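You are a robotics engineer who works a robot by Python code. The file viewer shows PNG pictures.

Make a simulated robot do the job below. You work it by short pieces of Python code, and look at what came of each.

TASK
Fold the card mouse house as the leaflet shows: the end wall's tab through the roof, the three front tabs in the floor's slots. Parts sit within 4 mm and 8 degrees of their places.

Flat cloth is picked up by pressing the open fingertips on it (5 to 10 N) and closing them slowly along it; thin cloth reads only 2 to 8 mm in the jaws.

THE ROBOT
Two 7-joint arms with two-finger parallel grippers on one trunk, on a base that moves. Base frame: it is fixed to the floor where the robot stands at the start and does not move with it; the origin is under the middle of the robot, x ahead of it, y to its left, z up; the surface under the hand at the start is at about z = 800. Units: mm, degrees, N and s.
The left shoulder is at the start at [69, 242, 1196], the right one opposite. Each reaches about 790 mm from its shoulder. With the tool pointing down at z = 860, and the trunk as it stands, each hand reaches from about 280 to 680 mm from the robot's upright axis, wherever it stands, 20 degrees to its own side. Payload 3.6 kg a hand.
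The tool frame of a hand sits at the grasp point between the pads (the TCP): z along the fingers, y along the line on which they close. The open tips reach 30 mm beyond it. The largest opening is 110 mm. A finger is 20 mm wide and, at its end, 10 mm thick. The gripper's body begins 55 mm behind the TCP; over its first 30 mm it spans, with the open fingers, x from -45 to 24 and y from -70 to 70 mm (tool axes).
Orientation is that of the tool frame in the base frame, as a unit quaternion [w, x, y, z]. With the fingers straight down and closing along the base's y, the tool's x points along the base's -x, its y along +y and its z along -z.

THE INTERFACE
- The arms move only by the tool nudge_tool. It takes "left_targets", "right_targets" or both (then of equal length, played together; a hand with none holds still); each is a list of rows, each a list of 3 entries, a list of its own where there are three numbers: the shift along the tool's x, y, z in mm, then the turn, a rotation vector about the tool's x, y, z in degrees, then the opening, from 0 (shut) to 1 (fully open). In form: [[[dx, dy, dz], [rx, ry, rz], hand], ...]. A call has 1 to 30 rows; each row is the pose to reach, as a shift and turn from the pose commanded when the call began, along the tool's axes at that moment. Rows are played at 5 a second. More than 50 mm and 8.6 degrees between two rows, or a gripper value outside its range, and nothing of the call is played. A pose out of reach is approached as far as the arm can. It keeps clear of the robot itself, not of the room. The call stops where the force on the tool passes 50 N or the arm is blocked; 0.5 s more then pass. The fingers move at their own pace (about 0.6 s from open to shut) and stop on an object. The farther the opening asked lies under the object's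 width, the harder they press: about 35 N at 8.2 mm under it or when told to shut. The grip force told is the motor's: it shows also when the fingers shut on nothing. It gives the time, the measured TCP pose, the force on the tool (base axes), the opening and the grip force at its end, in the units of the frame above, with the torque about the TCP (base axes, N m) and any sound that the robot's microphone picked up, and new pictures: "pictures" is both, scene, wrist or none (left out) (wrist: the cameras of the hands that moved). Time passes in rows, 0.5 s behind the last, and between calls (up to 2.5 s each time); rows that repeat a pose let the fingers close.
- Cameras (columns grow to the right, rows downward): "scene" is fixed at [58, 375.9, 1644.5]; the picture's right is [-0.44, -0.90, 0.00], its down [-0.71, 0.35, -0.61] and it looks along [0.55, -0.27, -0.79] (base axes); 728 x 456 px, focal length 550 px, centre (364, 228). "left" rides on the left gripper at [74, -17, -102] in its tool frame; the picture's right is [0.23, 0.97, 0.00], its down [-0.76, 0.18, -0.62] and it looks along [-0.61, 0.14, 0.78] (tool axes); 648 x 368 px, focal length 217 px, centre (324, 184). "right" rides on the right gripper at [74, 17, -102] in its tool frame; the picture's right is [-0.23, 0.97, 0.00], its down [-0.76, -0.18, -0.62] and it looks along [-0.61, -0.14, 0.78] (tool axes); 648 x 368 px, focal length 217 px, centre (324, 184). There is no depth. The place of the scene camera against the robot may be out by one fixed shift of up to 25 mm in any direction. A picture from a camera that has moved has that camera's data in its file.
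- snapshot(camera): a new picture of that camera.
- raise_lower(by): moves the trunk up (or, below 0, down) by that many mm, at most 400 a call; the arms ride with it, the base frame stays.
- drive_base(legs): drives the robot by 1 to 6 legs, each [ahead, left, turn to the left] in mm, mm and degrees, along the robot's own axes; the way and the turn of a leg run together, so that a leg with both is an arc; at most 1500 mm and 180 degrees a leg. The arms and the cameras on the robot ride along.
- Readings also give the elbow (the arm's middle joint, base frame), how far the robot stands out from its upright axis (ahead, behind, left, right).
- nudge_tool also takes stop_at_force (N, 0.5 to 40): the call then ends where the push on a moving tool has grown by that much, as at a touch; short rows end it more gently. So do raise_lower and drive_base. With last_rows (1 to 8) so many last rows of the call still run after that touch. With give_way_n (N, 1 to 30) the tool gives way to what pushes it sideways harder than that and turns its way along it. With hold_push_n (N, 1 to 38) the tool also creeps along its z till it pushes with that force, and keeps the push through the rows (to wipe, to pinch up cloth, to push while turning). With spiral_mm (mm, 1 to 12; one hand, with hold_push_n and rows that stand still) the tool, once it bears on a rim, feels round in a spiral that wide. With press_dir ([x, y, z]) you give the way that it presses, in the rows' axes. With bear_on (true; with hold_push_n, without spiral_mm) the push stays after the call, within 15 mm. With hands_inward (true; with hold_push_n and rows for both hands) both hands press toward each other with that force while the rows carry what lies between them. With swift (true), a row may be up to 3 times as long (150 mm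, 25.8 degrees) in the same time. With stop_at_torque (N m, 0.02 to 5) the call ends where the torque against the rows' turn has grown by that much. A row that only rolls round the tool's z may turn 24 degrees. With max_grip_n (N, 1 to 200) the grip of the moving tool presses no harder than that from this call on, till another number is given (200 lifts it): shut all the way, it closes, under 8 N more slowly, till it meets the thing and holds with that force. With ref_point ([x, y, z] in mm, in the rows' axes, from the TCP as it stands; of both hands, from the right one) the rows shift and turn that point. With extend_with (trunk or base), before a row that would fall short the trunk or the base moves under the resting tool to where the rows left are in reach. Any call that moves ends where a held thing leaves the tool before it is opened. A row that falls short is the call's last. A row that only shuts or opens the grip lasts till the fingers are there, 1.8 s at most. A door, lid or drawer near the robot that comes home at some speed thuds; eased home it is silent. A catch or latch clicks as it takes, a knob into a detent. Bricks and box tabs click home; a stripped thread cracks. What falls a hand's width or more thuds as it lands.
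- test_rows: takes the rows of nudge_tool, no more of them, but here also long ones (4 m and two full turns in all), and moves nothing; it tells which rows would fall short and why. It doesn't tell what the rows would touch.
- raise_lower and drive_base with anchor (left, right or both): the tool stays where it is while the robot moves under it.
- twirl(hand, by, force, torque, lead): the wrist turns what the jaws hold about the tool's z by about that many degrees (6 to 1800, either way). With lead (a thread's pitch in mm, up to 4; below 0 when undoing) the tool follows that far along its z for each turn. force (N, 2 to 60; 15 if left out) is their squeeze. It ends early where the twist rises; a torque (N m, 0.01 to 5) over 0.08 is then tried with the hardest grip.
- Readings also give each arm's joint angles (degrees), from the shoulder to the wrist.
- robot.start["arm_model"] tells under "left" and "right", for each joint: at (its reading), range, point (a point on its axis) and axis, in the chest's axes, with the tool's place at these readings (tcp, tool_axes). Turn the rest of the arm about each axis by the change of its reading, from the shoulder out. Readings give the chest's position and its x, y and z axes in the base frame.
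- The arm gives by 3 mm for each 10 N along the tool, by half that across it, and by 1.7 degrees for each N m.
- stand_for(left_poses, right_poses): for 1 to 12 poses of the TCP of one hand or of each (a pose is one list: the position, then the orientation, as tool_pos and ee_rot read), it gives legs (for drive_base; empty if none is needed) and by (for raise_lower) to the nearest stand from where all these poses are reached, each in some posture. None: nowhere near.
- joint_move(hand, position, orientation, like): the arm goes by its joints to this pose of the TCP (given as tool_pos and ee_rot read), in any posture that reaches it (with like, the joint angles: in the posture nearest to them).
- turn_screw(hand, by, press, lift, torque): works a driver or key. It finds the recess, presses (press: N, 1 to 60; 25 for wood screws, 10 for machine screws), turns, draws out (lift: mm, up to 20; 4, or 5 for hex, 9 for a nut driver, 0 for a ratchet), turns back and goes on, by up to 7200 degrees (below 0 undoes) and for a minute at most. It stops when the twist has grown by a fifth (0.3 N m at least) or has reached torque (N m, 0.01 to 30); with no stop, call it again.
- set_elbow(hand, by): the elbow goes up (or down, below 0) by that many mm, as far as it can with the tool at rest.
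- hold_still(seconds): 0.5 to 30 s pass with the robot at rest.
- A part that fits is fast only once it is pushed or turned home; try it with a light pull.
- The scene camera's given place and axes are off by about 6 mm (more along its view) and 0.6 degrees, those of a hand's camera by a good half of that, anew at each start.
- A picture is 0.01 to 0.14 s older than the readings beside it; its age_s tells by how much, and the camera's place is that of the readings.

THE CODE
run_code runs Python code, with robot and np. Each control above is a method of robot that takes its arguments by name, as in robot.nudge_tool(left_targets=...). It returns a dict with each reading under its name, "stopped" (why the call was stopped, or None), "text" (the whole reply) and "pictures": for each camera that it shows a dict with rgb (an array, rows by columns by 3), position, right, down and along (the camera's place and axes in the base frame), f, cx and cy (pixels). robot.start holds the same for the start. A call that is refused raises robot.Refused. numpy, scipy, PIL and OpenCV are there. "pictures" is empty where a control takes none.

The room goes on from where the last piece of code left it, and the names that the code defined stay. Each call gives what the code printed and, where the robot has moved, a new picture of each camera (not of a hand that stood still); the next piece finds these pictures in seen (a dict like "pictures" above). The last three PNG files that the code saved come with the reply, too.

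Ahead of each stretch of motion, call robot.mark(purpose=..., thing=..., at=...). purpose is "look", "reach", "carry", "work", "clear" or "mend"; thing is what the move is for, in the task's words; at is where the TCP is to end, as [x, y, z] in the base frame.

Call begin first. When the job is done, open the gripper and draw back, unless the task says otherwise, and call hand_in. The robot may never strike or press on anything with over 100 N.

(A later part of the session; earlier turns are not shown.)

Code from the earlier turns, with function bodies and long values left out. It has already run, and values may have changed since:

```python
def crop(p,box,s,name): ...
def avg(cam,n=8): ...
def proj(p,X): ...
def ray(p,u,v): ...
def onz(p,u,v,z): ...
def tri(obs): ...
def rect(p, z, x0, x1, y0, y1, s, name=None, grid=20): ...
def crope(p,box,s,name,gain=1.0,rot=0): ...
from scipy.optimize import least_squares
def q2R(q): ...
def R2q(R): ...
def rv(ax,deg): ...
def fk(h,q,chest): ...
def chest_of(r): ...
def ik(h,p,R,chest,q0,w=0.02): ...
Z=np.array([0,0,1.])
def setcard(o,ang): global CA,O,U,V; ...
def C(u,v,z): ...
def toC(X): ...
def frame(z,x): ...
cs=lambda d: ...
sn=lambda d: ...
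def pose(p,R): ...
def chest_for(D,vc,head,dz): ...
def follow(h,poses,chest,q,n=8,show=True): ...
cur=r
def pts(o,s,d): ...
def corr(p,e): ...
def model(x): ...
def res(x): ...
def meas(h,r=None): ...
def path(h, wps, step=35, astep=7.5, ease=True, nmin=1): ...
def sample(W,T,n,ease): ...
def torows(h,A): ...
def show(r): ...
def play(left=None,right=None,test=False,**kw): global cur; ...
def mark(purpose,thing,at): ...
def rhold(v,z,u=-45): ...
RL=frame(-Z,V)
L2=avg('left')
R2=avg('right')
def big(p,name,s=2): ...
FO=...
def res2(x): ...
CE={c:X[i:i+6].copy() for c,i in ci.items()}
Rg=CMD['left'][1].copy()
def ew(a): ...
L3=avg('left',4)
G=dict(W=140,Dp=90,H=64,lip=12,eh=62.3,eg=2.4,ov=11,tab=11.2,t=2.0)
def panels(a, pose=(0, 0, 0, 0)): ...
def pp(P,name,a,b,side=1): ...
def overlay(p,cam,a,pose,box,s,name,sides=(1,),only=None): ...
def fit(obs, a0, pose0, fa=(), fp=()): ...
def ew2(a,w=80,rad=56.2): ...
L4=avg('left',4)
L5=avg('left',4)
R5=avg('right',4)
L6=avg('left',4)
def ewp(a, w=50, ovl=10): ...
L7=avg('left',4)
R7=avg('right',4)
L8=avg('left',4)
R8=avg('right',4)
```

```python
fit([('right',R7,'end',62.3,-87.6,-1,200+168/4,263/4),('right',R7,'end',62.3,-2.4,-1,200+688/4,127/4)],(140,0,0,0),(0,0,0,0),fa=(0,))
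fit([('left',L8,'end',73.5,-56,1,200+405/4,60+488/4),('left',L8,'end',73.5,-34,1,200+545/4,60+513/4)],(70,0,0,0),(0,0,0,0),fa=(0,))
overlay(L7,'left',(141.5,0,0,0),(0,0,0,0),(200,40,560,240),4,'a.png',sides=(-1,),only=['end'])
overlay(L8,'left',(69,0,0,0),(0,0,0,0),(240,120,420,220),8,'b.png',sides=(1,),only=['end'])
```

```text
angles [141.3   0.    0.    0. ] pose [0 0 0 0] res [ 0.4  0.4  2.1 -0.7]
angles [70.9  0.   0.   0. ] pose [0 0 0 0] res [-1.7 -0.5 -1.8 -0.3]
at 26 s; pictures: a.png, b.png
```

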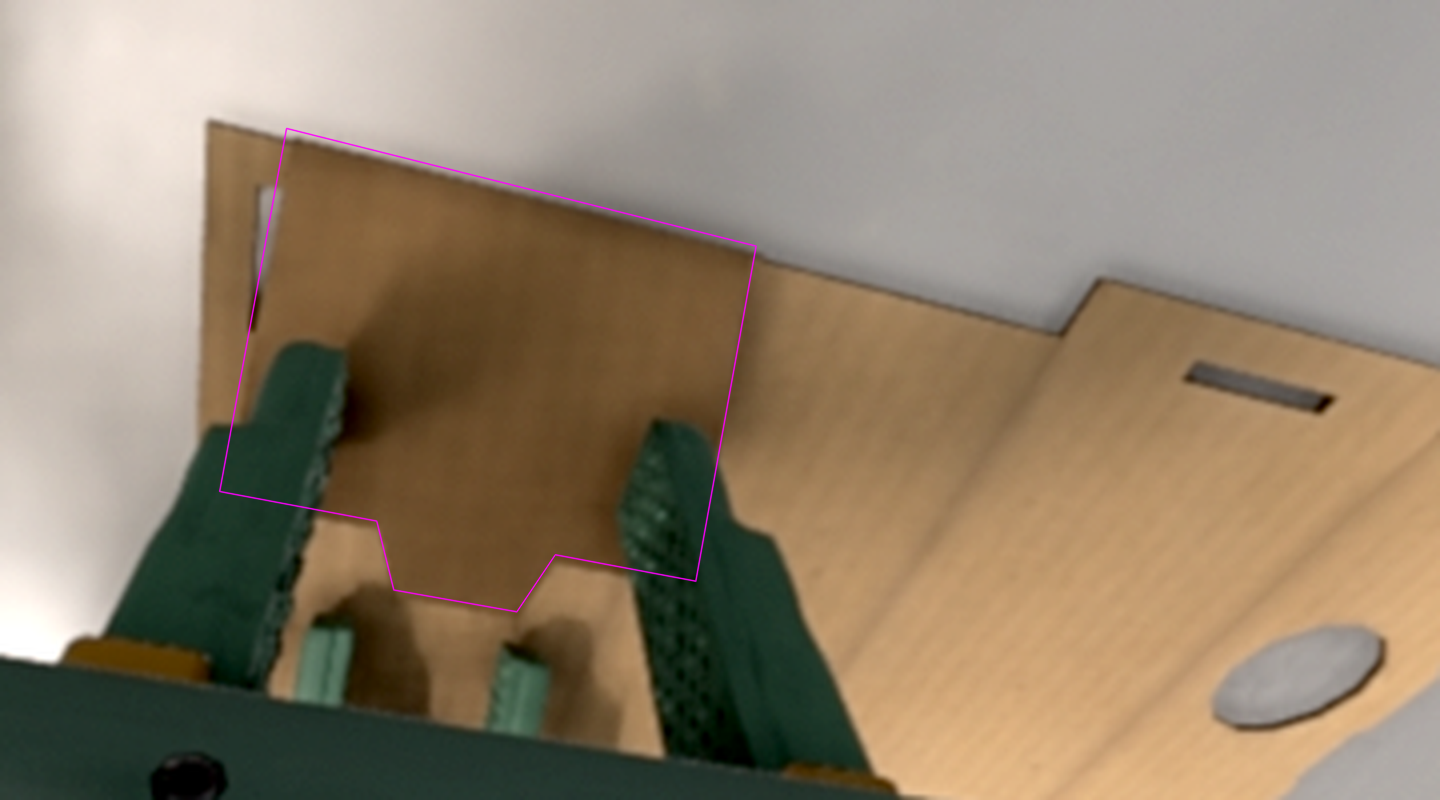

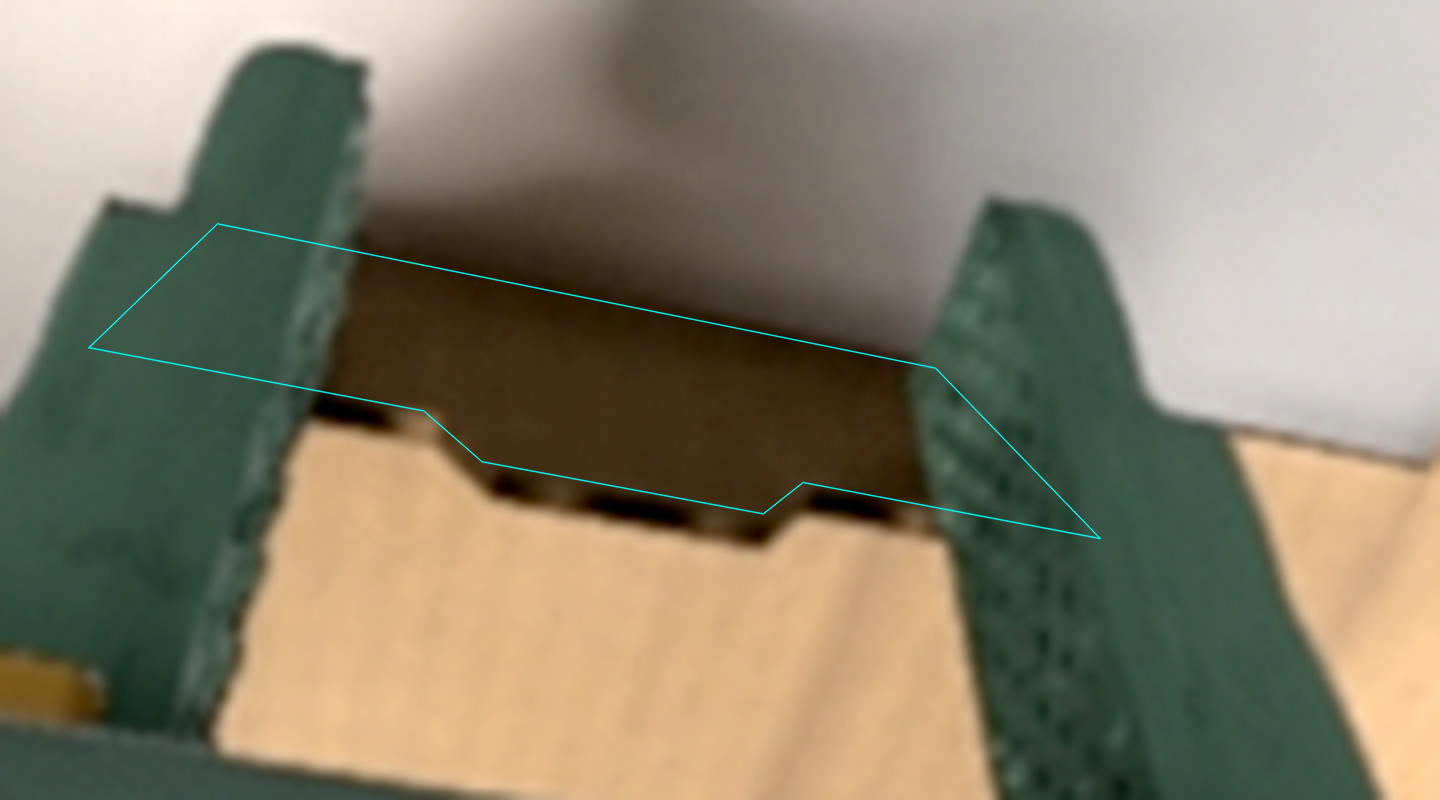

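```python
def ewp(a,w=50,ovl=10):
    if a<=90: v,z=-1+63.3*cs(a)+sn(a),1+63.3*sn(a)-cs(a)-ovl
    else: rr=63.3-ovl;v,z=-1+rr*cs(a)+sn(a),1+rr*sn(a)-cs(a)
    return (C(-45,v+9.5,z+30),RL,w)
mark('work','crease the end wall flat',ewp(180)[0])
r=play([ewp(a) for a in (74,88,104,120,134,144)])
r=play([ewp(a) for a in (149,154,159,164,168,172,175,177,179,181,183)],stop_at_force=5)
L7=avg('left',4);R7=avg('right',4)
overlay(R7,'right',(178,0,0,0),(0,0,0,0),(200,0,500,200),4,'a.png',sides=(-1,),only=['end'])
```

```text
t 27.3 stopped: None
  left tcp [-46.4 -33.4  62.6] tip [-46.4 -33.3  32.6] err [-1.4  0.6 -0.5] [ 0.1  0.1 -0.1] F [0.2 0.4 1.7] M [-0.02  0.05  0.  ] w 49.7 0.0 q [  53.   10.  -58.   92.   96. -137.   25.]
  right tcp [ -44.1 -126.7   26.3] tip [ -44.  -100.9   10.9] err [-0.  -0.7  2.4] [ 0.1  0.  -0.2] F [ 0.   1.1 15.5] M [0.24 0.08 0.01] w 36.2 0.1 q [ 60.  40. -86.  87. 138. -42. 107.]
  > left joints allow a turn about the tool's z of: [200.0, -150.0]
t 29.4 stopped: stopped in row 8 (left hand): the force on the tool changed by as much as was asked; the commanded pose now lies on the row's line, as far along as the tool got
  left tcp [-45.9 -43.9  40.8] tip [-45.9 -43.9  10.8] err [ 0.1 -0.   0.5] [0. 0. 0.] F [ 0.4 -0.2  1.8] M [-0.02  0.02  0.03] w 49.7 0.1 q [  51.    8.  -58.   88.   89. -132.   20.]
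  right tcp [ -44.2 -126.7   26.3] tip [ -44.1 -100.9   10.9] err [-0.1 -0.7  2.4] [ 0.1  0.  -0.2] F [ 0.1  0.3 14.7] M [0.31 0.08 0.02] w 36.2 0.0 q [ 60.  40. -86.  87. 138. -42. 107.]
  > left joints allow a turn about the tool's z of: [190.0, -150.0]
  > stopped in row 8 (left hand): the force on the tool changed by as much as was asked; the commanded pose now lies on the row's line, as far along as the tool got
at 29 s; pictures: scene, left, a.png
```

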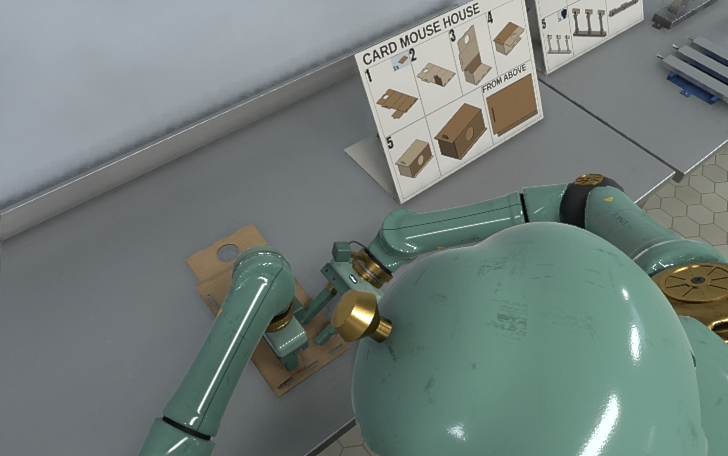

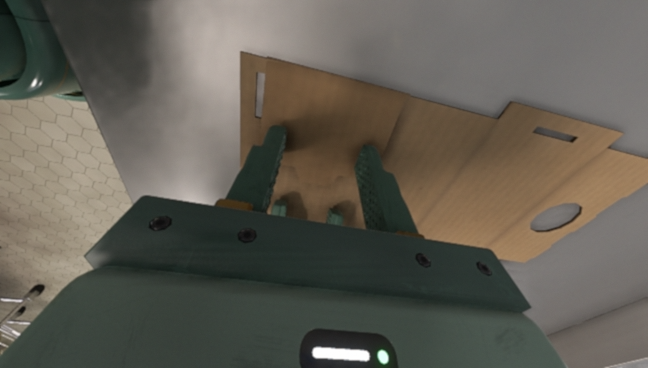

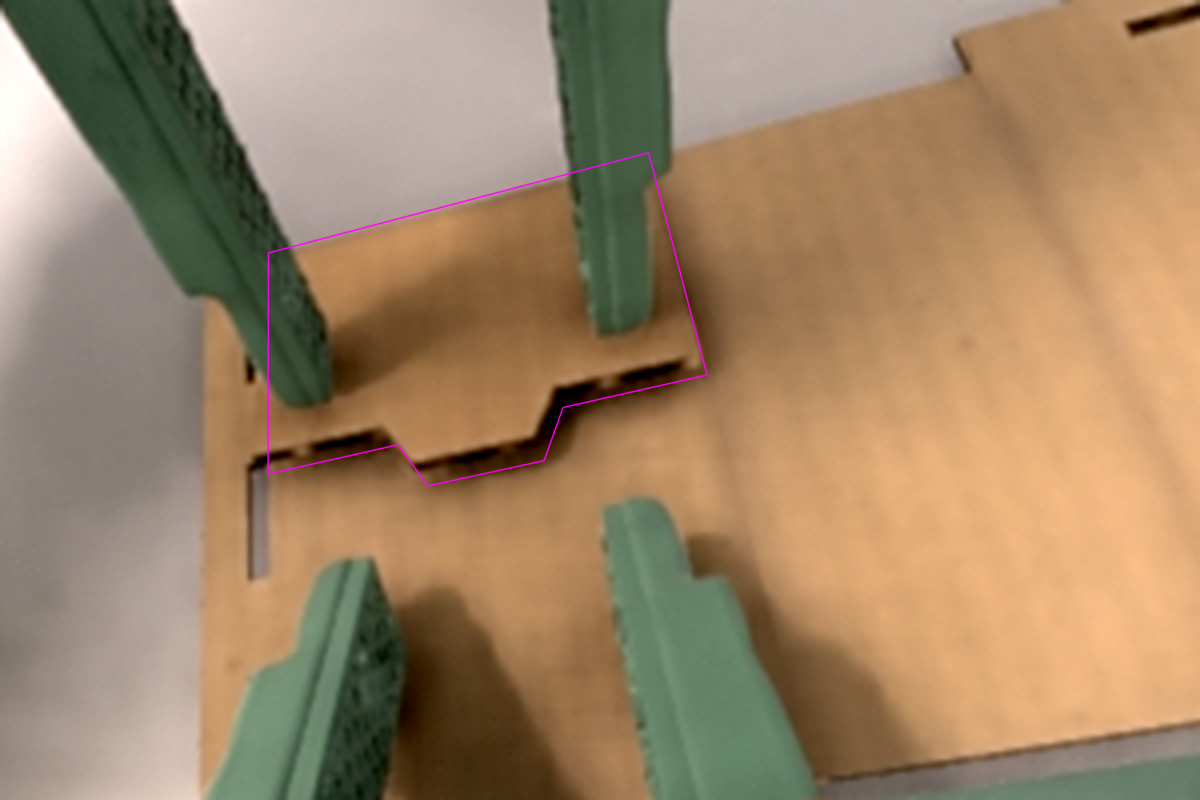

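```python
mark('clear','end wall',ewp(76)[0])
r=play([ewp(a) for a in (162,146,128,110,94,82,75)])
L8=avg('left',4);R8=avg('right',4)
overlay(L8,'left',(85,0,0,0),(0,0,0,0),(240,110,420,230),8,'b.png',sides=(1,),only=['end'])
```

```text
t 31.2 stopped: None
  left tcp [-44.5  24.1  81.1] tip [-44.4  24.   51.1] err [ 0.5 -1.8 -0.8] [-0.1 -0.1  0. ] F [-0.6  0.5 -0.6] M [0.03 0.   0.02] w 49.7 0.0 q [  54.   20.  -57.  100.  103. -139.   25.]
  right tcp [ -44.1 -126.8   26.3] tip [ -44.1 -101.    10.9] err [-0.1 -0.8  2.4] [ 0.1  0.  -0.2] F [-0.5  1.  14.1] M [0.33 0.09 0.03] w 36.2 0.0 q [ 60.  40. -86.  87. 138. -42. 107.]
  > left joints allow a turn about the tool's z of: [200.0, -150.0]
at 31 s; pictures: scene, left, b.png
```

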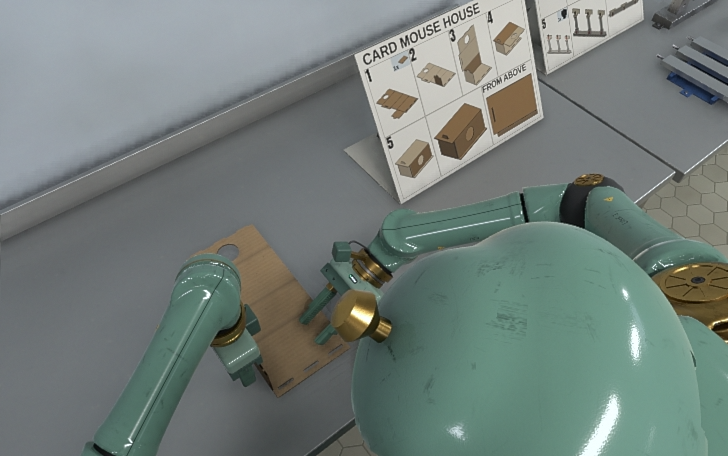

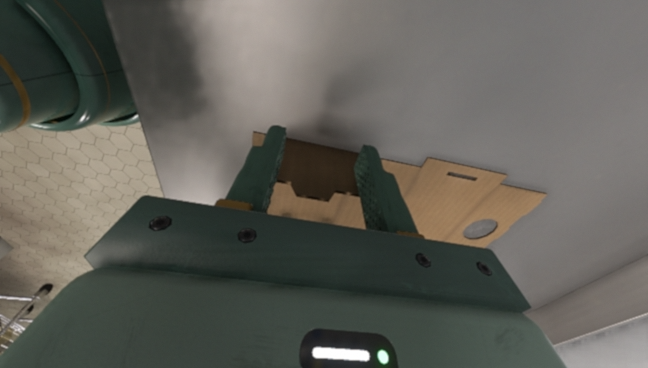

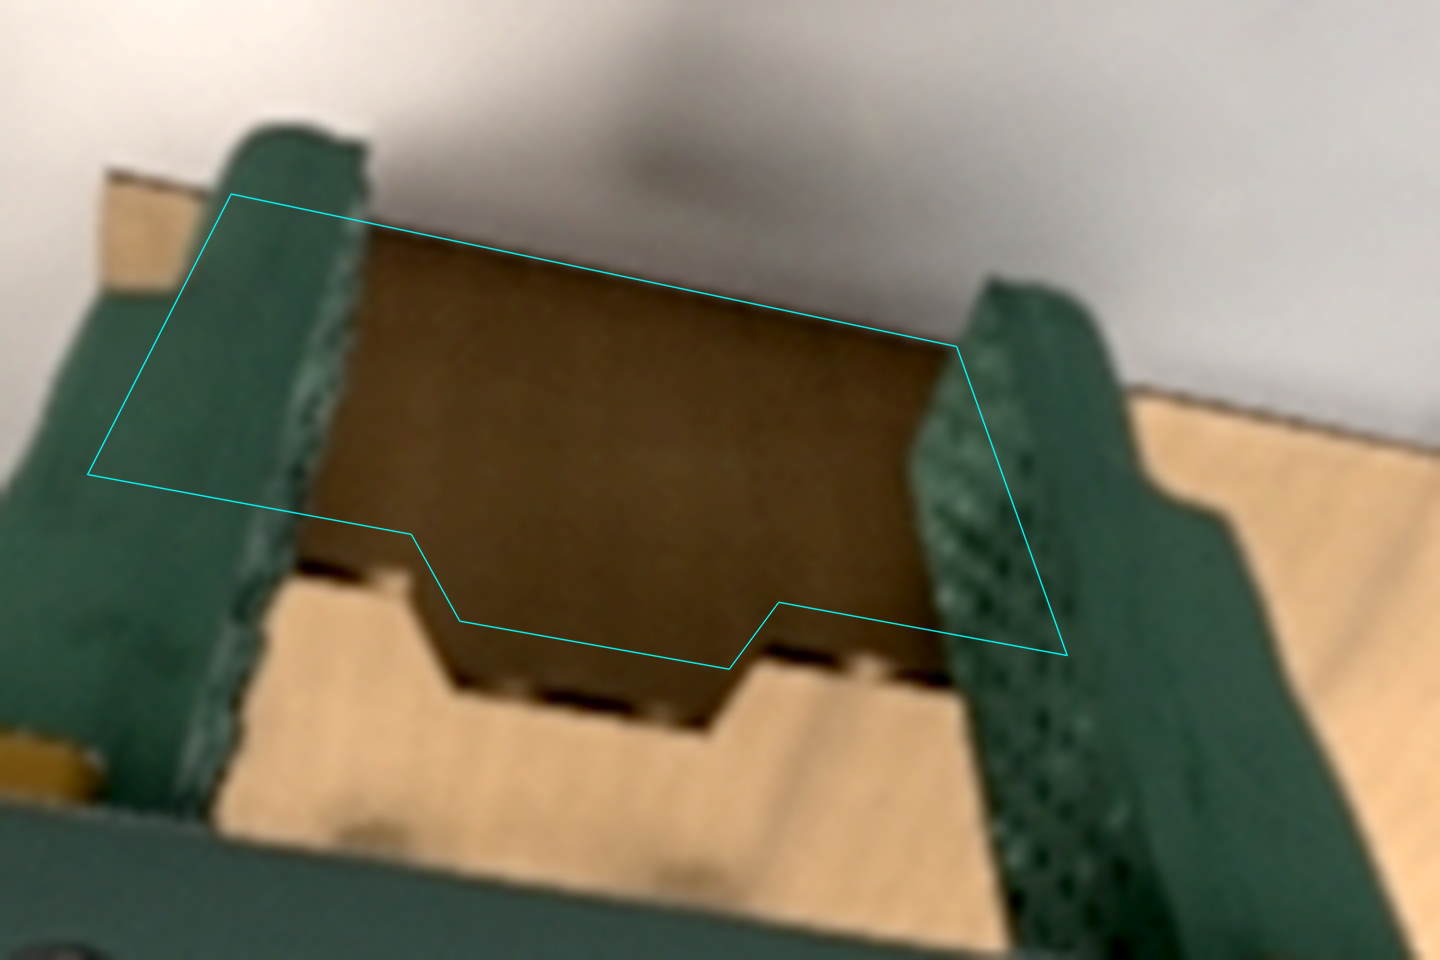

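```python
crope(L8,(400,140,560,260),8,'a.png',gain=.8)
crope(L7,(220,30,648,280),3,'b.png',gain=.8)
crope(L2,(235,85,395,215),8,'c.png',gain=.8)
```

```text
at 31 s; pictures: a.png, b.png, c.png
```

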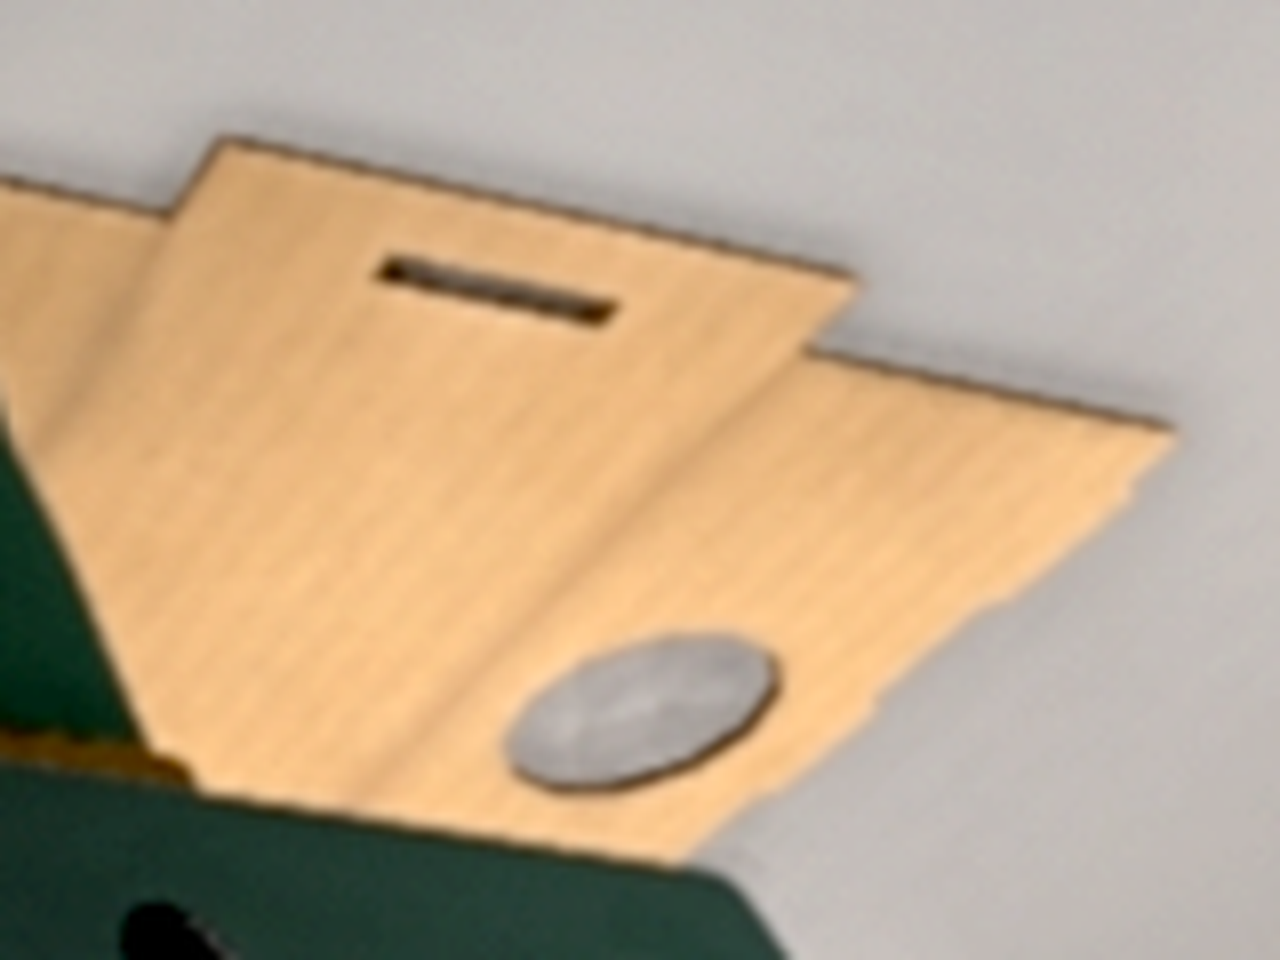

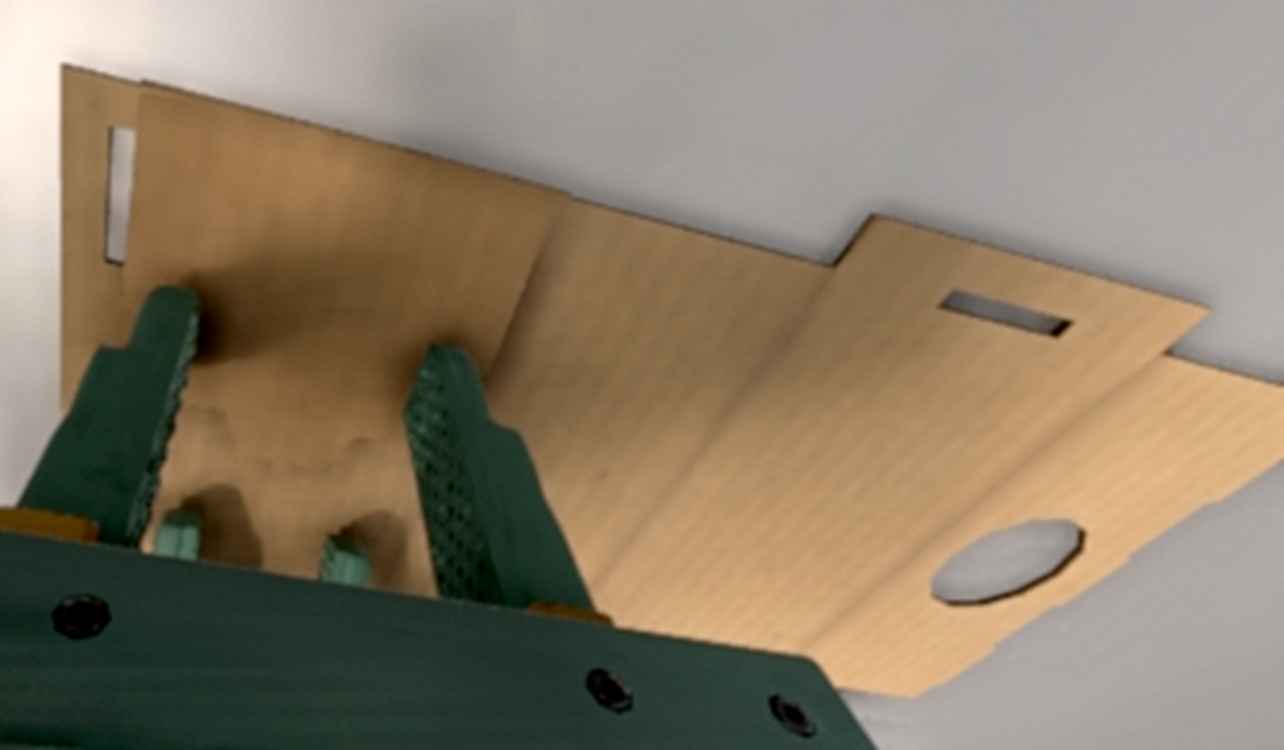

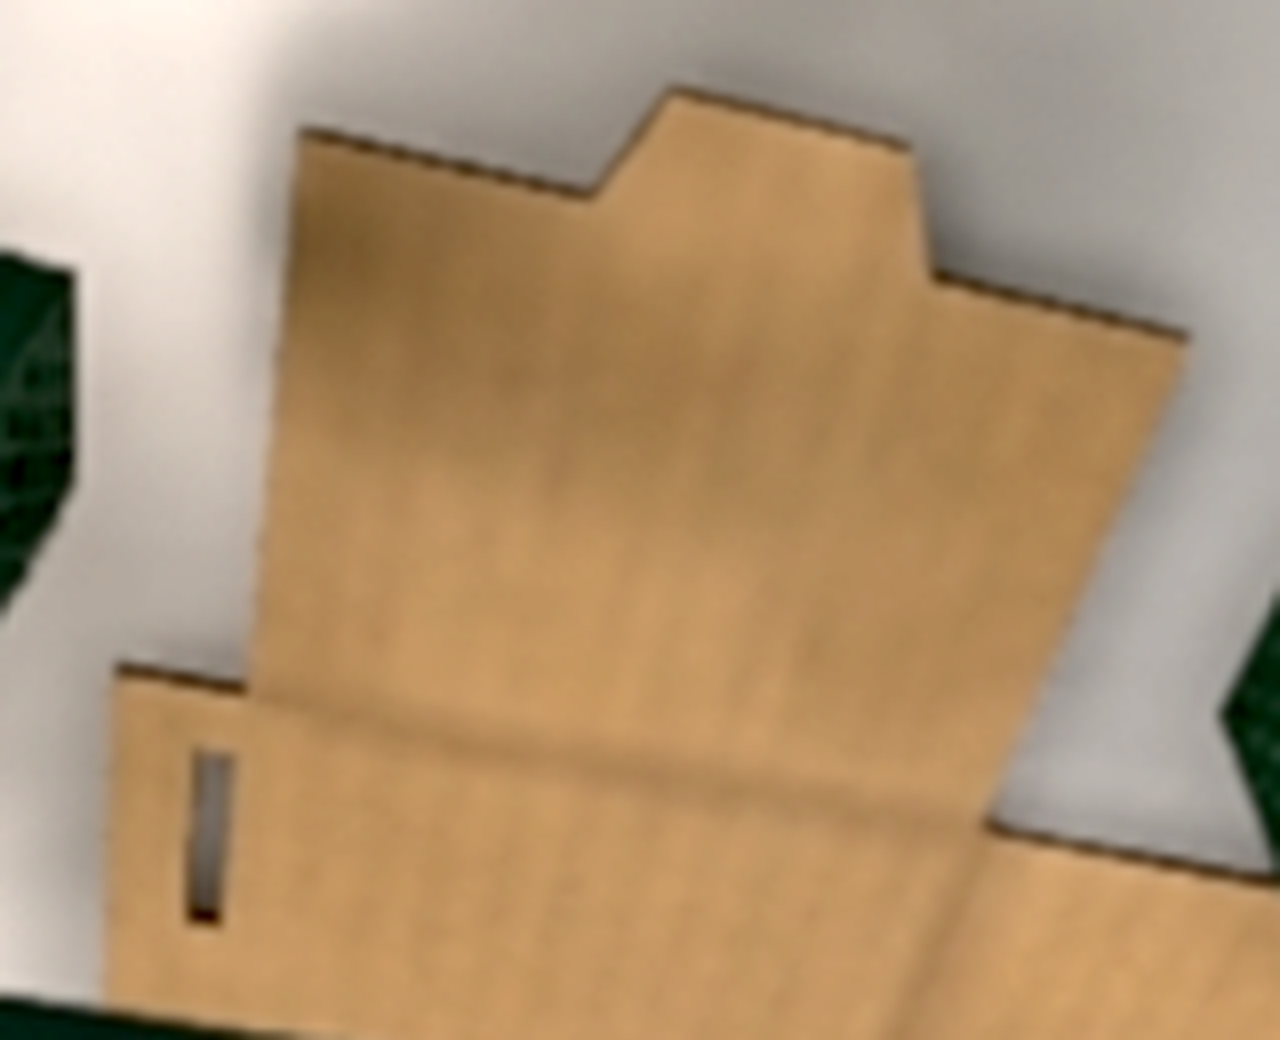

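```python
O2=[('left',L2,0,pts((235,85),8,dict(B=(115,676),Cc=(247,698),Di=(299,140),Ei=(1187,346),T1i=(668,100),T2i=(912,157),S1i=(592,204),S2i=(930,282),F=(984,832),f1=(195,748),f2=(234,754),f3=(219,927),f4=(186,922)))),
('left',L6,50,pts((230,0),4,dict(Di=(161,59),Do=(163,42),Ei=(788,241),T1i=(428,60),T1o=(429,45),T2i=(607,115),T2o=(607,101),B=(112,301),G=(919,440),H=(1270,531),Gi=(886,491),s1=(1005,513),s2=(995,531),s3=(1123,561),s4=(1135,547),f1=(158,356),f2=(179,360),f3=(167,489),f4=(146,484)))),
('left',L4,101,pts((200,60),4,dict(B=(229,63),G=(1026,203),H=(1378,293),Gi=(994,251),s1=(1116,273),s2=(1105,291),s3=(1232,321),s4=(1243,307),Do=(223,262),Di=(225,277),T1o=(430,353),T1i=(428,365),T2o=(572,384),T2i=(568,396),A=(207,575),M=(1158,731)))),
('left',L7,170,pts((220,30),3,dict(B=(62,66),G=(876,217),H=(1212,310),Gi=(834,267),Hi=(1164,355),s1=(952,290),s2=(939,307),s3=(1059,337),s4=(1074,322),f1=(109,126),f2=(135,129),f4=(105,262),M=(914,697)))),
('right',R7,170,pts((200,0),4,dict(Do=(254,457),Eo=(697,354),T1o=(415,464),T2o=(535,436),G=(959,35),Gi=(975,70),f4=(246,383),s1=(1126,22),s2=(1133,35)))),
('left',L8,88,{**pts((240,110),8,dict(B=(106,179),T1i=(453,690),T2i=(708,739))),**pts((400,140),8,dict(G=(226,145),H=(863,283),Gi=(172,223),Hi=(802,354),s1=(391,255),s2=(373,281),s3=(603,328),s4=(622,303),Ml=(1177,434)))}),
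('left',L3,51,pts((200,90),4,dict(Do=(232,119),Di=(231,137),T1o=(444,145),T1i=(443,161),T2o=(598,178),T2i=(596,193),G=(925,296),H=(1249,366),Gi=(899,336),s2=(999,365),s3=(1119,389)))),
('right',R2,0,pts((0,0),2,dict(B=(532,165),Cc=(559,157),Di=(555,69),Ei=(711,25),F=(733,113),G=(876,59),T1i=(608,37),T2i=(650,26),s1=(952,52),s2=(956,60),s3=(1043,39),s4=(1039,31))))]
pn=dict(ou=0,ov_=0,oz=0,ang=0,t=2,hv=0,hz=1,eh=62.3,et=73.5,e0=-87.3,e1=-2.7,tw=11,sw=16,lip=-102,g=63,h=153,ov=11,su0=91,su1=125,sv0=-3,sv1=1,fu0=-92,fu1=-88,fv0=-9,fv1=-36,m=215,fl=1,k1=0)
pk=list(pn);npn=len(pk)
def mod2(g,a):
    t=g['t'];mid=(g['e0']+g['e1'])/2
    def e(u,v,z):
        dv,dz=v-g['hv'],z-g['hz'];return (u,g['hv']+dv*cs(a)-dz*sn(a),g['hz']+dv*sn(a)+dz*cs(a))
    P=dict(B=(g['lip'],0,t),A=(g['lip'],-140,t),Cc=(g['e0'],0,t),F=(g['e1'],0,t),G=(g['g'],g['ov'],t),H=(g['h'],g['ov'],t),Gi=(g['g'],0,t),Hi=(g['h'],0,t),M=(g['m'],-140,t),Ml=(g['m'],0,t),
     s1=(g['su0'],g['sv1'],t),s2=(g['su0'],g['sv0'],t),s3=(g['su1'],g['sv0'],t),s4=(g['su1'],g['sv1'],t),f1=(g['fu0'],g['fv0'],t),f2=(g['fu1'],g['fv0'],t),f3=(g['fu1'],g['fv1'],t),f4=(g['fu0'],g['fv1'],t))
    for sfx,z in (('i',t),('o',0)):
        P.update({'D'+sfx:e(g['e0'],g['eh'],z),'E'+sfx:e(g['e1'],g['eh'],z),'T1'+sfx:e(mid-g['tw'],g['et'],z),'T2'+sfx:e(mid+g['tw'],g['et'],z),'S1'+sfx:e(mid-g['sw'],g['eh'],z),'S2'+sfx:e(mid+g['sw'],g['eh'],z)})
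    R=rv(Z,CA+g['ang']);o=C(g['ou'],g['ov_'],g['oz']);return {k:o+R@np.array(v,float) for k,v in P.items()}
def res3(x):
    g=dict(zip(pk,x));out=[];ce=dict(left=x[npn:npn+6],right=x[npn+6:npn+12]);y=x[npn+12:].reshape(-1,7)
    def pr(q,Xw):
        n=(proj(q,Xw)-[324,184])/217.3;return n*g['fl']*(1+g['k1']*n@n)*217.3+[324,184]
    for j,(c,p,a,d) in enumerate(O2):
        M=mod2(g,y[j,6]);q=corr(p,ce[c]+y[j,:6])
        for k,uv in d.items(): out+=list((pr(q,M[k])-uv)/.35)
        out+=list(y[j,:6]/[.7,.7,.7,.1,.1,.1])+[y[j,6]/.05 if a==0 else 0]
    for c,p,(tp,tR),d in FO:
        p=dict(p);p['position']=tp+tR@np.array([74,-17 if c=='left' else 17,-102]);q=corr(p,ce[c])
        for (a,b),uv in d.items(): out+=list((pr(q,tp+tR@np.array([a*9.4,b*55,30]))-uv)/1.)
    for c in ce: out+=list(ce[c]/[2,2,4,.3,.3,.3])
    out+=[g['oz']/.5,(g['fl']-1)/.02,g['k1']/.03,(y[3,6]-y[4,6])/.05]
    return np.array(out)
x0=np.r_[list(pn.values()),CE['left'],CE['right'],np.array([[0]*6+[o[2]] for o in O2]).ravel()]
s=least_squares(res3,x0);sd=np.sqrt(np.diag(np.linalg.pinv(s.jac.T@s.jac)))
print({k:(round(a,2),round(b,2)) for k,a,b in zip(pk,s.x.tolist(),sd.tolist())})
print(s.x[npn:npn+12].round(2));print(s.x[npn+12:].reshape(-1,7).round(2),sd[npn+12:].reshape(-1,7)[:,6].round(2),np.sqrt(np.mean(s.fun**2)))
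g=dict(zip(pk,s.x));M=mod2(g,s.x[npn+12:].reshape(-1,7)[5,6]);print([ (k,toC(M[k]).round(1)) for k in ('T1i','T1o','s1','s2')]);X3=s.x
```

```text
{'ou': (-1483.71, 0.41), 'ov_': (4.0, 4.12), 'oz': (-0.36, 0.4), 'ang': (-0.18, 0.16), 't': (2.18, 0.1), 'hv': (0.24, 0.33), 'hz': (1.17, 0.49), 'eh': (62.63, 0.26), 'et': (73.55, 0.3), 'e0': (1396.58, 0.29), 'e1': (1481.4, 0.2), 'tw': (11.05, 0.06), 'sw': (16.05, 0.19), 'lip': (1382.27, 0.33), 'g': (1547.47, 0.19), 'h': (1638.55, 0.43), 'ov': (11.33, 0.12), 'su0': (1576.54, 0.24), 'su1': (1610.49, 0.32), 'sv0': (-2.33, 0.12), 'sv1': (1.68, 0.13), 'fu0': (1391.27, 0.32), 'fu1': (1395.66, 0.32), 'fv0': (-7.95, 0.15), 'fv1': (-35.5, 0.21), 'm': (1700.15, 0.59), 'fl': (1.0, 0.01), 'k1': (-0.0, 0.0)}
[ 0.84  0.14  3.1  -0.36  0.07 -0.01  0.32  2.8   4.82  0.01 -0.11 -0.15]
[[ 2.3000e-01  5.0000e-02  7.5000e-01  2.0000e-02  4.0000e-02  7.0000e-02
  -1.0000e-02]
 [-3.9000e-01 -3.1000e-01 -1.2000e-01  0.0000e+00  8.0000e-02  4.0000e-02
   4.7980e+01]
 [-6.4000e-01  2.7000e-01 -3.2000e-01 -6.0000e-02 -1.0000e-01 -1.2000e-01
   1.0171e+02]
 [ 3.9000e-01  2.1000e-01 -1.3000e+00 -2.0000e-02 -7.0000e-02 -8.0000e-02
   1.7341e+02]
 [ 8.6000e-01  1.9000e-01 -5.0000e-02 -2.0000e-02  1.0000e-02 -2.0000e-02
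   1.7341e+02]
 [ 5.0000e-02 -7.0000e-01 -3.2000e-01  5.0000e-02  4.0000e-02  0.0000e+00
   9.0080e+01]
 [ 3.2000e-01 -5.2000e-01 -2.3000e-01  3.0000e-02  2.0000e-02  9.0000e-02
   5.1610e+01]
 [-2.6000e-01  1.2900e+00 -6.9000e-01 -3.0000e-02  0.0000e+00  3.0000e-02
  -0.0000e+00]] [0.05 0.4  0.57 0.94 0.94 0.56 0.36 0.05] 0.8921772012192659
[('T1i', array([-55.8,  -1.4,  74.1])), ('T1o', array([-55.8,   0.8,  74.1])), ('s1', array([92.8,  0.7,  1.8])), ('s2', array([92.8, -3.3,  1.8]))]
at 31 s; pictures: none, as the robot has not moved
```

```python
CE['left']=X3[npn:npn+6].copy();CE['right']=X3[npn+6:npn+12].copy()
g=dict(zip(pk,X3));Mf=mod2(g,0)
print({k:toC(Mf[k]).round(1) for k in ('B','Cc','F','Gi','G','H','Hi','Ml')})
G.update(Dp=90.7,H=63.4,lip=11.2,eh=62.5,eg=2.9,ov=11.3,tab=11,t=2.2)
PO=(0.5,-0.7,-0.18,0)
def roofpose(a1,a2,psi,vc,nc,hu=0.5,rc=45.4):
    # tip centre at (vc,nc) in the roof's cross-section
    ph=a1+a2;e=cs(ph)*U+sn(ph)*Z;n=-sn(ph)*U+cs(ph)*Z
    c=C(hu,0,1.1)+63.4*(cs(a1)*U+sn(a1)*Z)+rc*e+vc*V+nc*n
    b=sn(psi)*V+cs(psi)*n;x=cs(psi)*V-sn(psi)*n
    return c+30*b,frame(-b,x)
seq=[(0,0,0),(15,0,5),(30,0,20),(45,0,38),(60,0,55),(75,0,72),(90,0,88),(90,20,95),(90,45,95),(90,70,95),(90,90,95)]
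ch=chest_of(cur)
q=follow('left',[roofpose(*a,10,0) for a in seq],ch,cur['left_joint angles'],n=4)
t=play([(C(109,12,38),RL,105)]+[(*roofpose(*a,10,0),88) for a in seq],test=True)
```

```text
{'B': array([-101.4,   -0.4,    1.8]), 'Cc': array([-87.1,  -0.4,   1.8]), 'F': array([-2.3, -0.7,  1.8]), 'Gi': array([63.8, -0.9,  1.8]), 'G': array([63.8, 10.4,  1.8]), 'H': array([154.9,  10.1,   1.8]), 'Hi': array([154.8,  -1.2,   1.8]), 'Ml': array([216.4,  -1.4,   1.8])}
   left [  69.   -2.  -53.   36.   76. -104.  -26.] err 0.0 max 0.0 elbow [-145.  143.  262.]
   left [  59.   11.  -54.   71.   70. -102.  -14.] err 0.0 max 0.0 elbow [-170.  218.  218.]
   left [ 49.  23. -49.  93.  61. -81. -24.] err 0.0 max 0.0 elbow [-214.  283.  187.]
   left [ 38.  33. -45. 100.  62. -51. -50.] err 0.0 max 0.0 elbow [-264.  333.  173.]
   left [  32.   36.  -41.   97.   97.  -33. -105.] err 0.0 max 0.0 elbow [-295.  351.  166.]
   left [  26.   28.  -26.   87.  130.  -59. -143.] err 0.0 max 0.0 elbow [-309.  316.  138.]
   left [  31.   25.  -26.   76.  146.  -84. -157.] err 0.0 max 0.0 elbow [-286.  301.  142.]
   left [  31.   21.  -20.   74.  144.  -98. -169.] err 0.0 max 0.0 elbow [-281.  281.  137.]
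   left [  26.   -4.   15.   79.  131. -136. -169.] err 0.0 max 0.0 elbow [-301.  169.  110.]
   left [  26.  -13.   27.   86.  138. -161. -169.] err 25.9 max 25.9 elbow [-307.  122.  114.]
   left [  23.  -11.   22.   95.  141. -161. -169.] err 85.6 max 85.6 elbow [-319.  134.  107.]
every row is in reach
at 31 s; pictures: scene
```

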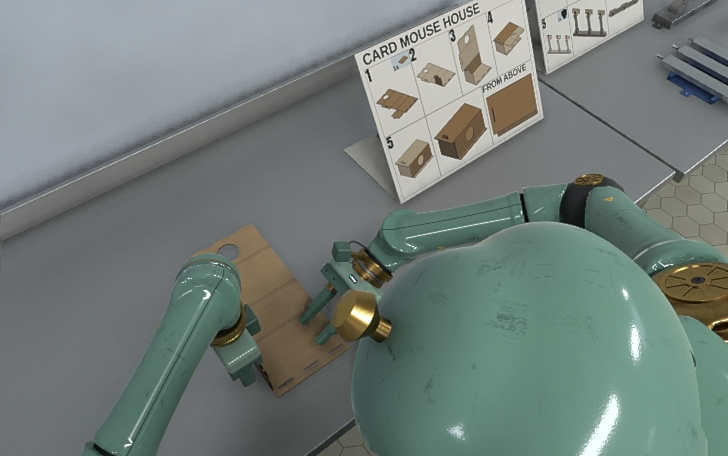

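```python
print(t)
for seq in ([(0,0,0),(15,0,0),(30,0,0),(45,0,5),(60,0,22),(75,0,45),(90,0,68),(90,20,88),(90,45,95),(90,70,95),(90,90,95)],
            [(0,0,0),(15,0,5),(30,0,14),(45,0,24),(60,0,35),(75,0,46),(90,0,60),(90,20,78),(90,45,90),(90,70,95),(90,90,95)]):
    print(seq)
    for w in (0.02,):
        q=follow('left',[roofpose(*a,10,0) for a in seq],ch,cur['left_joint angles'],n=4)
    S=np.array(seq,float);Sf=np.array([np.interp(np.linspace(0,10,29),np.arange(11),S[:,i]) for i in range(3)]).T
    t=play([(C(109,12,38),RL,105)]+[(*roofpose(*a,10,0),88) for a in Sf],test=True)
    for a in seq:
        p,R=roofpose(*a,10,0)
        body=np.array([toC(p+R@[x,y,z]) for x in(-45,24) for y in(-70,70) for z in(-55,-85)])
        cam=toC(p+R@[80,-19,-110]);wr=toC(p+R@[0,0,-190])
        print(a,'body minz %.0f minv %.0f'%(body[:,2].min(),body[:,1].min()),'cam',cam.round(),'wrist',wr.round())
```

```text
{'stopped': None, 'text': 'every row is in reach', 'every row is in reach': '', 'pictures': {}}
[(0, 0, 0), (15, 0, 0), (30, 0, 0), (45, 0, 5), (60, 0, 22), (75, 0, 45), (90, 0, 68), (90, 20, 88), (90, 45, 95), (90, 70, 95), (90, 90, 95)]
   left [  69.   -2.  -53.   36.   76. -104.  -26.] err 0.0 max 0.0 elbow [-145.  143.  262.]
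   left [  61.    9.  -56.   69.   69. -106.  -10.] err 0.0 max 0.0 elbow [-165.  205.  224.]
   left [  56.   16.  -59.   89.   56. -104.   -1.] err 0.0 max 0.0 elbow [-185.  240.  203.]
   left [ 50.  24. -62. 105.  39. -94.   2.] err 0.0 max 0.0 elbow [-213.  281.  188.]
   left [ 44.  37. -65. 115.  16. -61.  -4.] err 0.0 max 0.0 elbow [-256.  349.  192.]
   left [ 35.  46. -60. 110. -12. -12. -14.] err 0.0 max 0.0 elbow [-301.  388.  195.]
   left [ 34.  45. -55.  95. -27.  33. -35.] err 0.0 max 0.0 elbow [-301.  385.  191.]
   left [ 44.  41. -61.  79. -42.  65. -58.] err 0.0 max 0.0 elbow [-260.  364.  202.]
   left [ 45.  40. -60.  79. -50.  70. -80.] err 0.0 max 0.0 elbow [-257.  364.  203.]
   left [  40.   40.  -56.   82.  -54.   67. -103.] err 0.0 max 0.0 elbow [-274.  365.  191.]
   left [  36.   39.  -53.   81.  -56.   67. -123.] err 0.0 max 0.0 elbow [-285.  360.  180.]
every row is in reach
(0, 0, 0) body minz 86 minv -35 cam [ 90.  90. 141.] wrist [109.  10. 221.]
(15, 0, 0) body minz 93 minv -35 cam [ 51.  90. 160.] wrist [ 49.  10. 242.]
(30, 0, 0) body minz 94 minv -35 cam [  8.  90. 167.] wrist [-15.  10. 246.]
(45, 0, 5) body minz 87 minv -27 cam [-30. 102. 158.] wrist [-78.  29. 233.]
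(60, 0, 22) body minz 70 minv 0 cam [-41. 137. 129.] wrist [-122.   92.  197.]
(75, 0, 45) body minz 50 minv 38 cam [-17. 166.  99.] wrist [-122.  166.  146.]
(90, 0, 68) body minz 40 minv 72 cam [ 22. 170.  91.] wrist [-82. 214. 110.]
(90, 20, 88) body minz 25 minv 93 cam [ 62. 153. 115.] wrist [-22. 230. 105.]
(90, 45, 95) body minz 21 minv 93 cam [ 47. 142. 148.] wrist [-18. 229. 110.]
(90, 70, 95) body minz 21 minv 93 cam [  7. 142. 160.] wrist [-36. 229.  98.]
(90, 90, 95) body minz 27 minv 93 cam [-26. 142. 156.] wrist [-45. 229.  84.]
[(0, 0, 0), (15, 0, 5), (30, 0, 14), (45, 0, 24), (60, 0, 35), (75, 0, 46), (90, 0, 60), (90, 20, 78), (90, 45, 90), (90, 70, 95), (90, 90, 95)]
   left [  69.   -2.  -53.   36.   76. -104.  -26.] err 0.0 max 0.0 elbow [-145.  143.  262.]
   left [  59.   11.  -54.   71.   70. -102.  -14.] err 0.0 max 0.0 elbow [-170.  218.  218.]
   left [ 51.  21. -52.  92.  58. -88. -16.] err 0.0 max 0.0 elbow [-206.  273.  192.]
   left [ 42.  30. -50. 106.  44. -67. -24.] err 0.0 max 0.0 elbow [-250.  317.  175.]
   left [ 33.  37. -49. 111.  31. -40. -37.] err 0.0 max 0.0 elbow [-292.  354.  170.]
   left [ 29.  43. -52. 109.  20. -10. -50.] err 0.0 max 0.0 elbow [-315.  379.  178.]
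   left [ 35.  48. -63. 101.   6.  20. -60.] err 0.0 max 0.0 elbow [-303.  395.  201.]
   left [ 46.  45. -72.  86. -16.  51. -71.] err 0.0 max 0.0 elbow [-266.  384.  216.]
   left [ 50.  43. -74.  80. -31.  64. -91.] err 0.0 max 0.0 elbow [-249.  375.  222.]
   left [  49.   44.  -72.   82.  -39.   63. -110.] err 0.0 max 0.0 elbow [-254.  376.  219.]
   left [  44.   43.  -68.   81.  -42.   62. -130.] err 0.0 max 0.0 elbow [-265.  373.  205.]
every row is in reach
(0, 0, 0) body minz 86 minv -35 cam [ 90.  90. 141.] wrist [109.  10. 221.]
(15, 0, 5) body minz 91 minv -27 cam [ 53. 102. 152.] wrist [ 49.  29. 241.]
(30, 0, 14) body minz 87 minv -13 cam [ 20. 121. 147.] wrist [-12.  63. 240.]
(45, 0, 24) body minz 77 minv 3 cam [ -3. 140. 132.] wrist [-65.  99. 220.]
(60, 0, 35) body minz 63 minv 22 cam [-14. 156. 113.] wrist [-101.  136.  185.]
(75, 0, 46) body minz 49 minv 40 cam [-15. 166.  98.] wrist [-119.  168.  146.]
(90, 0, 60) body minz 40 minv 61 cam [ -0. 171.  91.] wrist [-110.  201.  110.]
(90, 20, 78) body minz 18 minv 84 cam [ 38. 164. 106.] wrist [-58. 225.  92.]
(90, 45, 90) body minz 15 minv 95 cam [ 38. 150. 140.] wrist [-32. 230.  97.]
(90, 70, 95) body minz 21 minv 93 cam [  7. 142. 160.] wrist [-36. 229.  98.]
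(90, 90, 95) body minz 27 minv 93 cam [-26. 142. 156.] wrist [-45. 229.  84.]
at 31 s; pictures: scene
```

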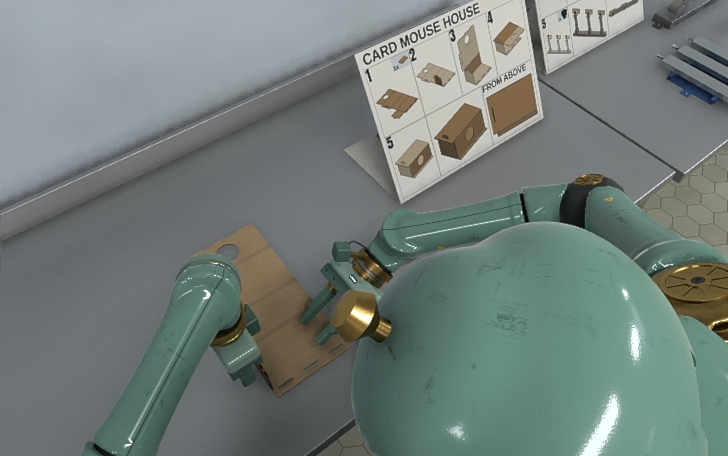

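```python
mark('reach','roof overhang',C(109.3,11,30))
al=path('left',[(C(0,30,76),RL,70),(C(60,27,60),RL,100),(C(100,15,45),RL,106),(C(109.3,11.5,35),RL,106)],step=30)
r=play(al)
L9=avg('left',4);R9=avg('right',4);S9=avg('scene',4)
overlay(L9,'left',(90,0,0,0),PO,(0,60,560,260),2,'a.png')
overlay(L9,'left',(90,0,0,0),PO,(200,90,460,230),5,'b.png')
overlay(S9,'scene',(90,0,0,0),PO,(220,320,320,410),10,'c.png',sides=(1,))
```

```text
t 33.1 stopped: None
  left tcp [109.5  11.   35.9] tip [109.4  11.    5.9] err [ 0.2 -0.5  0.9] [0.1 0.2 0.1] F [-0.6 -0.6  1.6] M [ 0.03 -0.01 -0.01] w 106.6 0.1 q [  68.   -2.  -49.   38.   74. -108.  -25.]
  right tcp [ -44.  -126.7   26.3] tip [ -43.9 -101.    10.9] err [ 0.1 -0.7  2.4] [ 0.1  0.  -0.2] F [-0.5 -0.4 14.3] M [0.29 0.08 0.02] w 36.2 0.1 q [ 60.  40. -86.  87. 138. -42. 107.]
  > left joints allow a turn about the tool's z of: [140.0, -200.0]
at 33 s; pictures: scene, left, a.png, b.png, c.png
```

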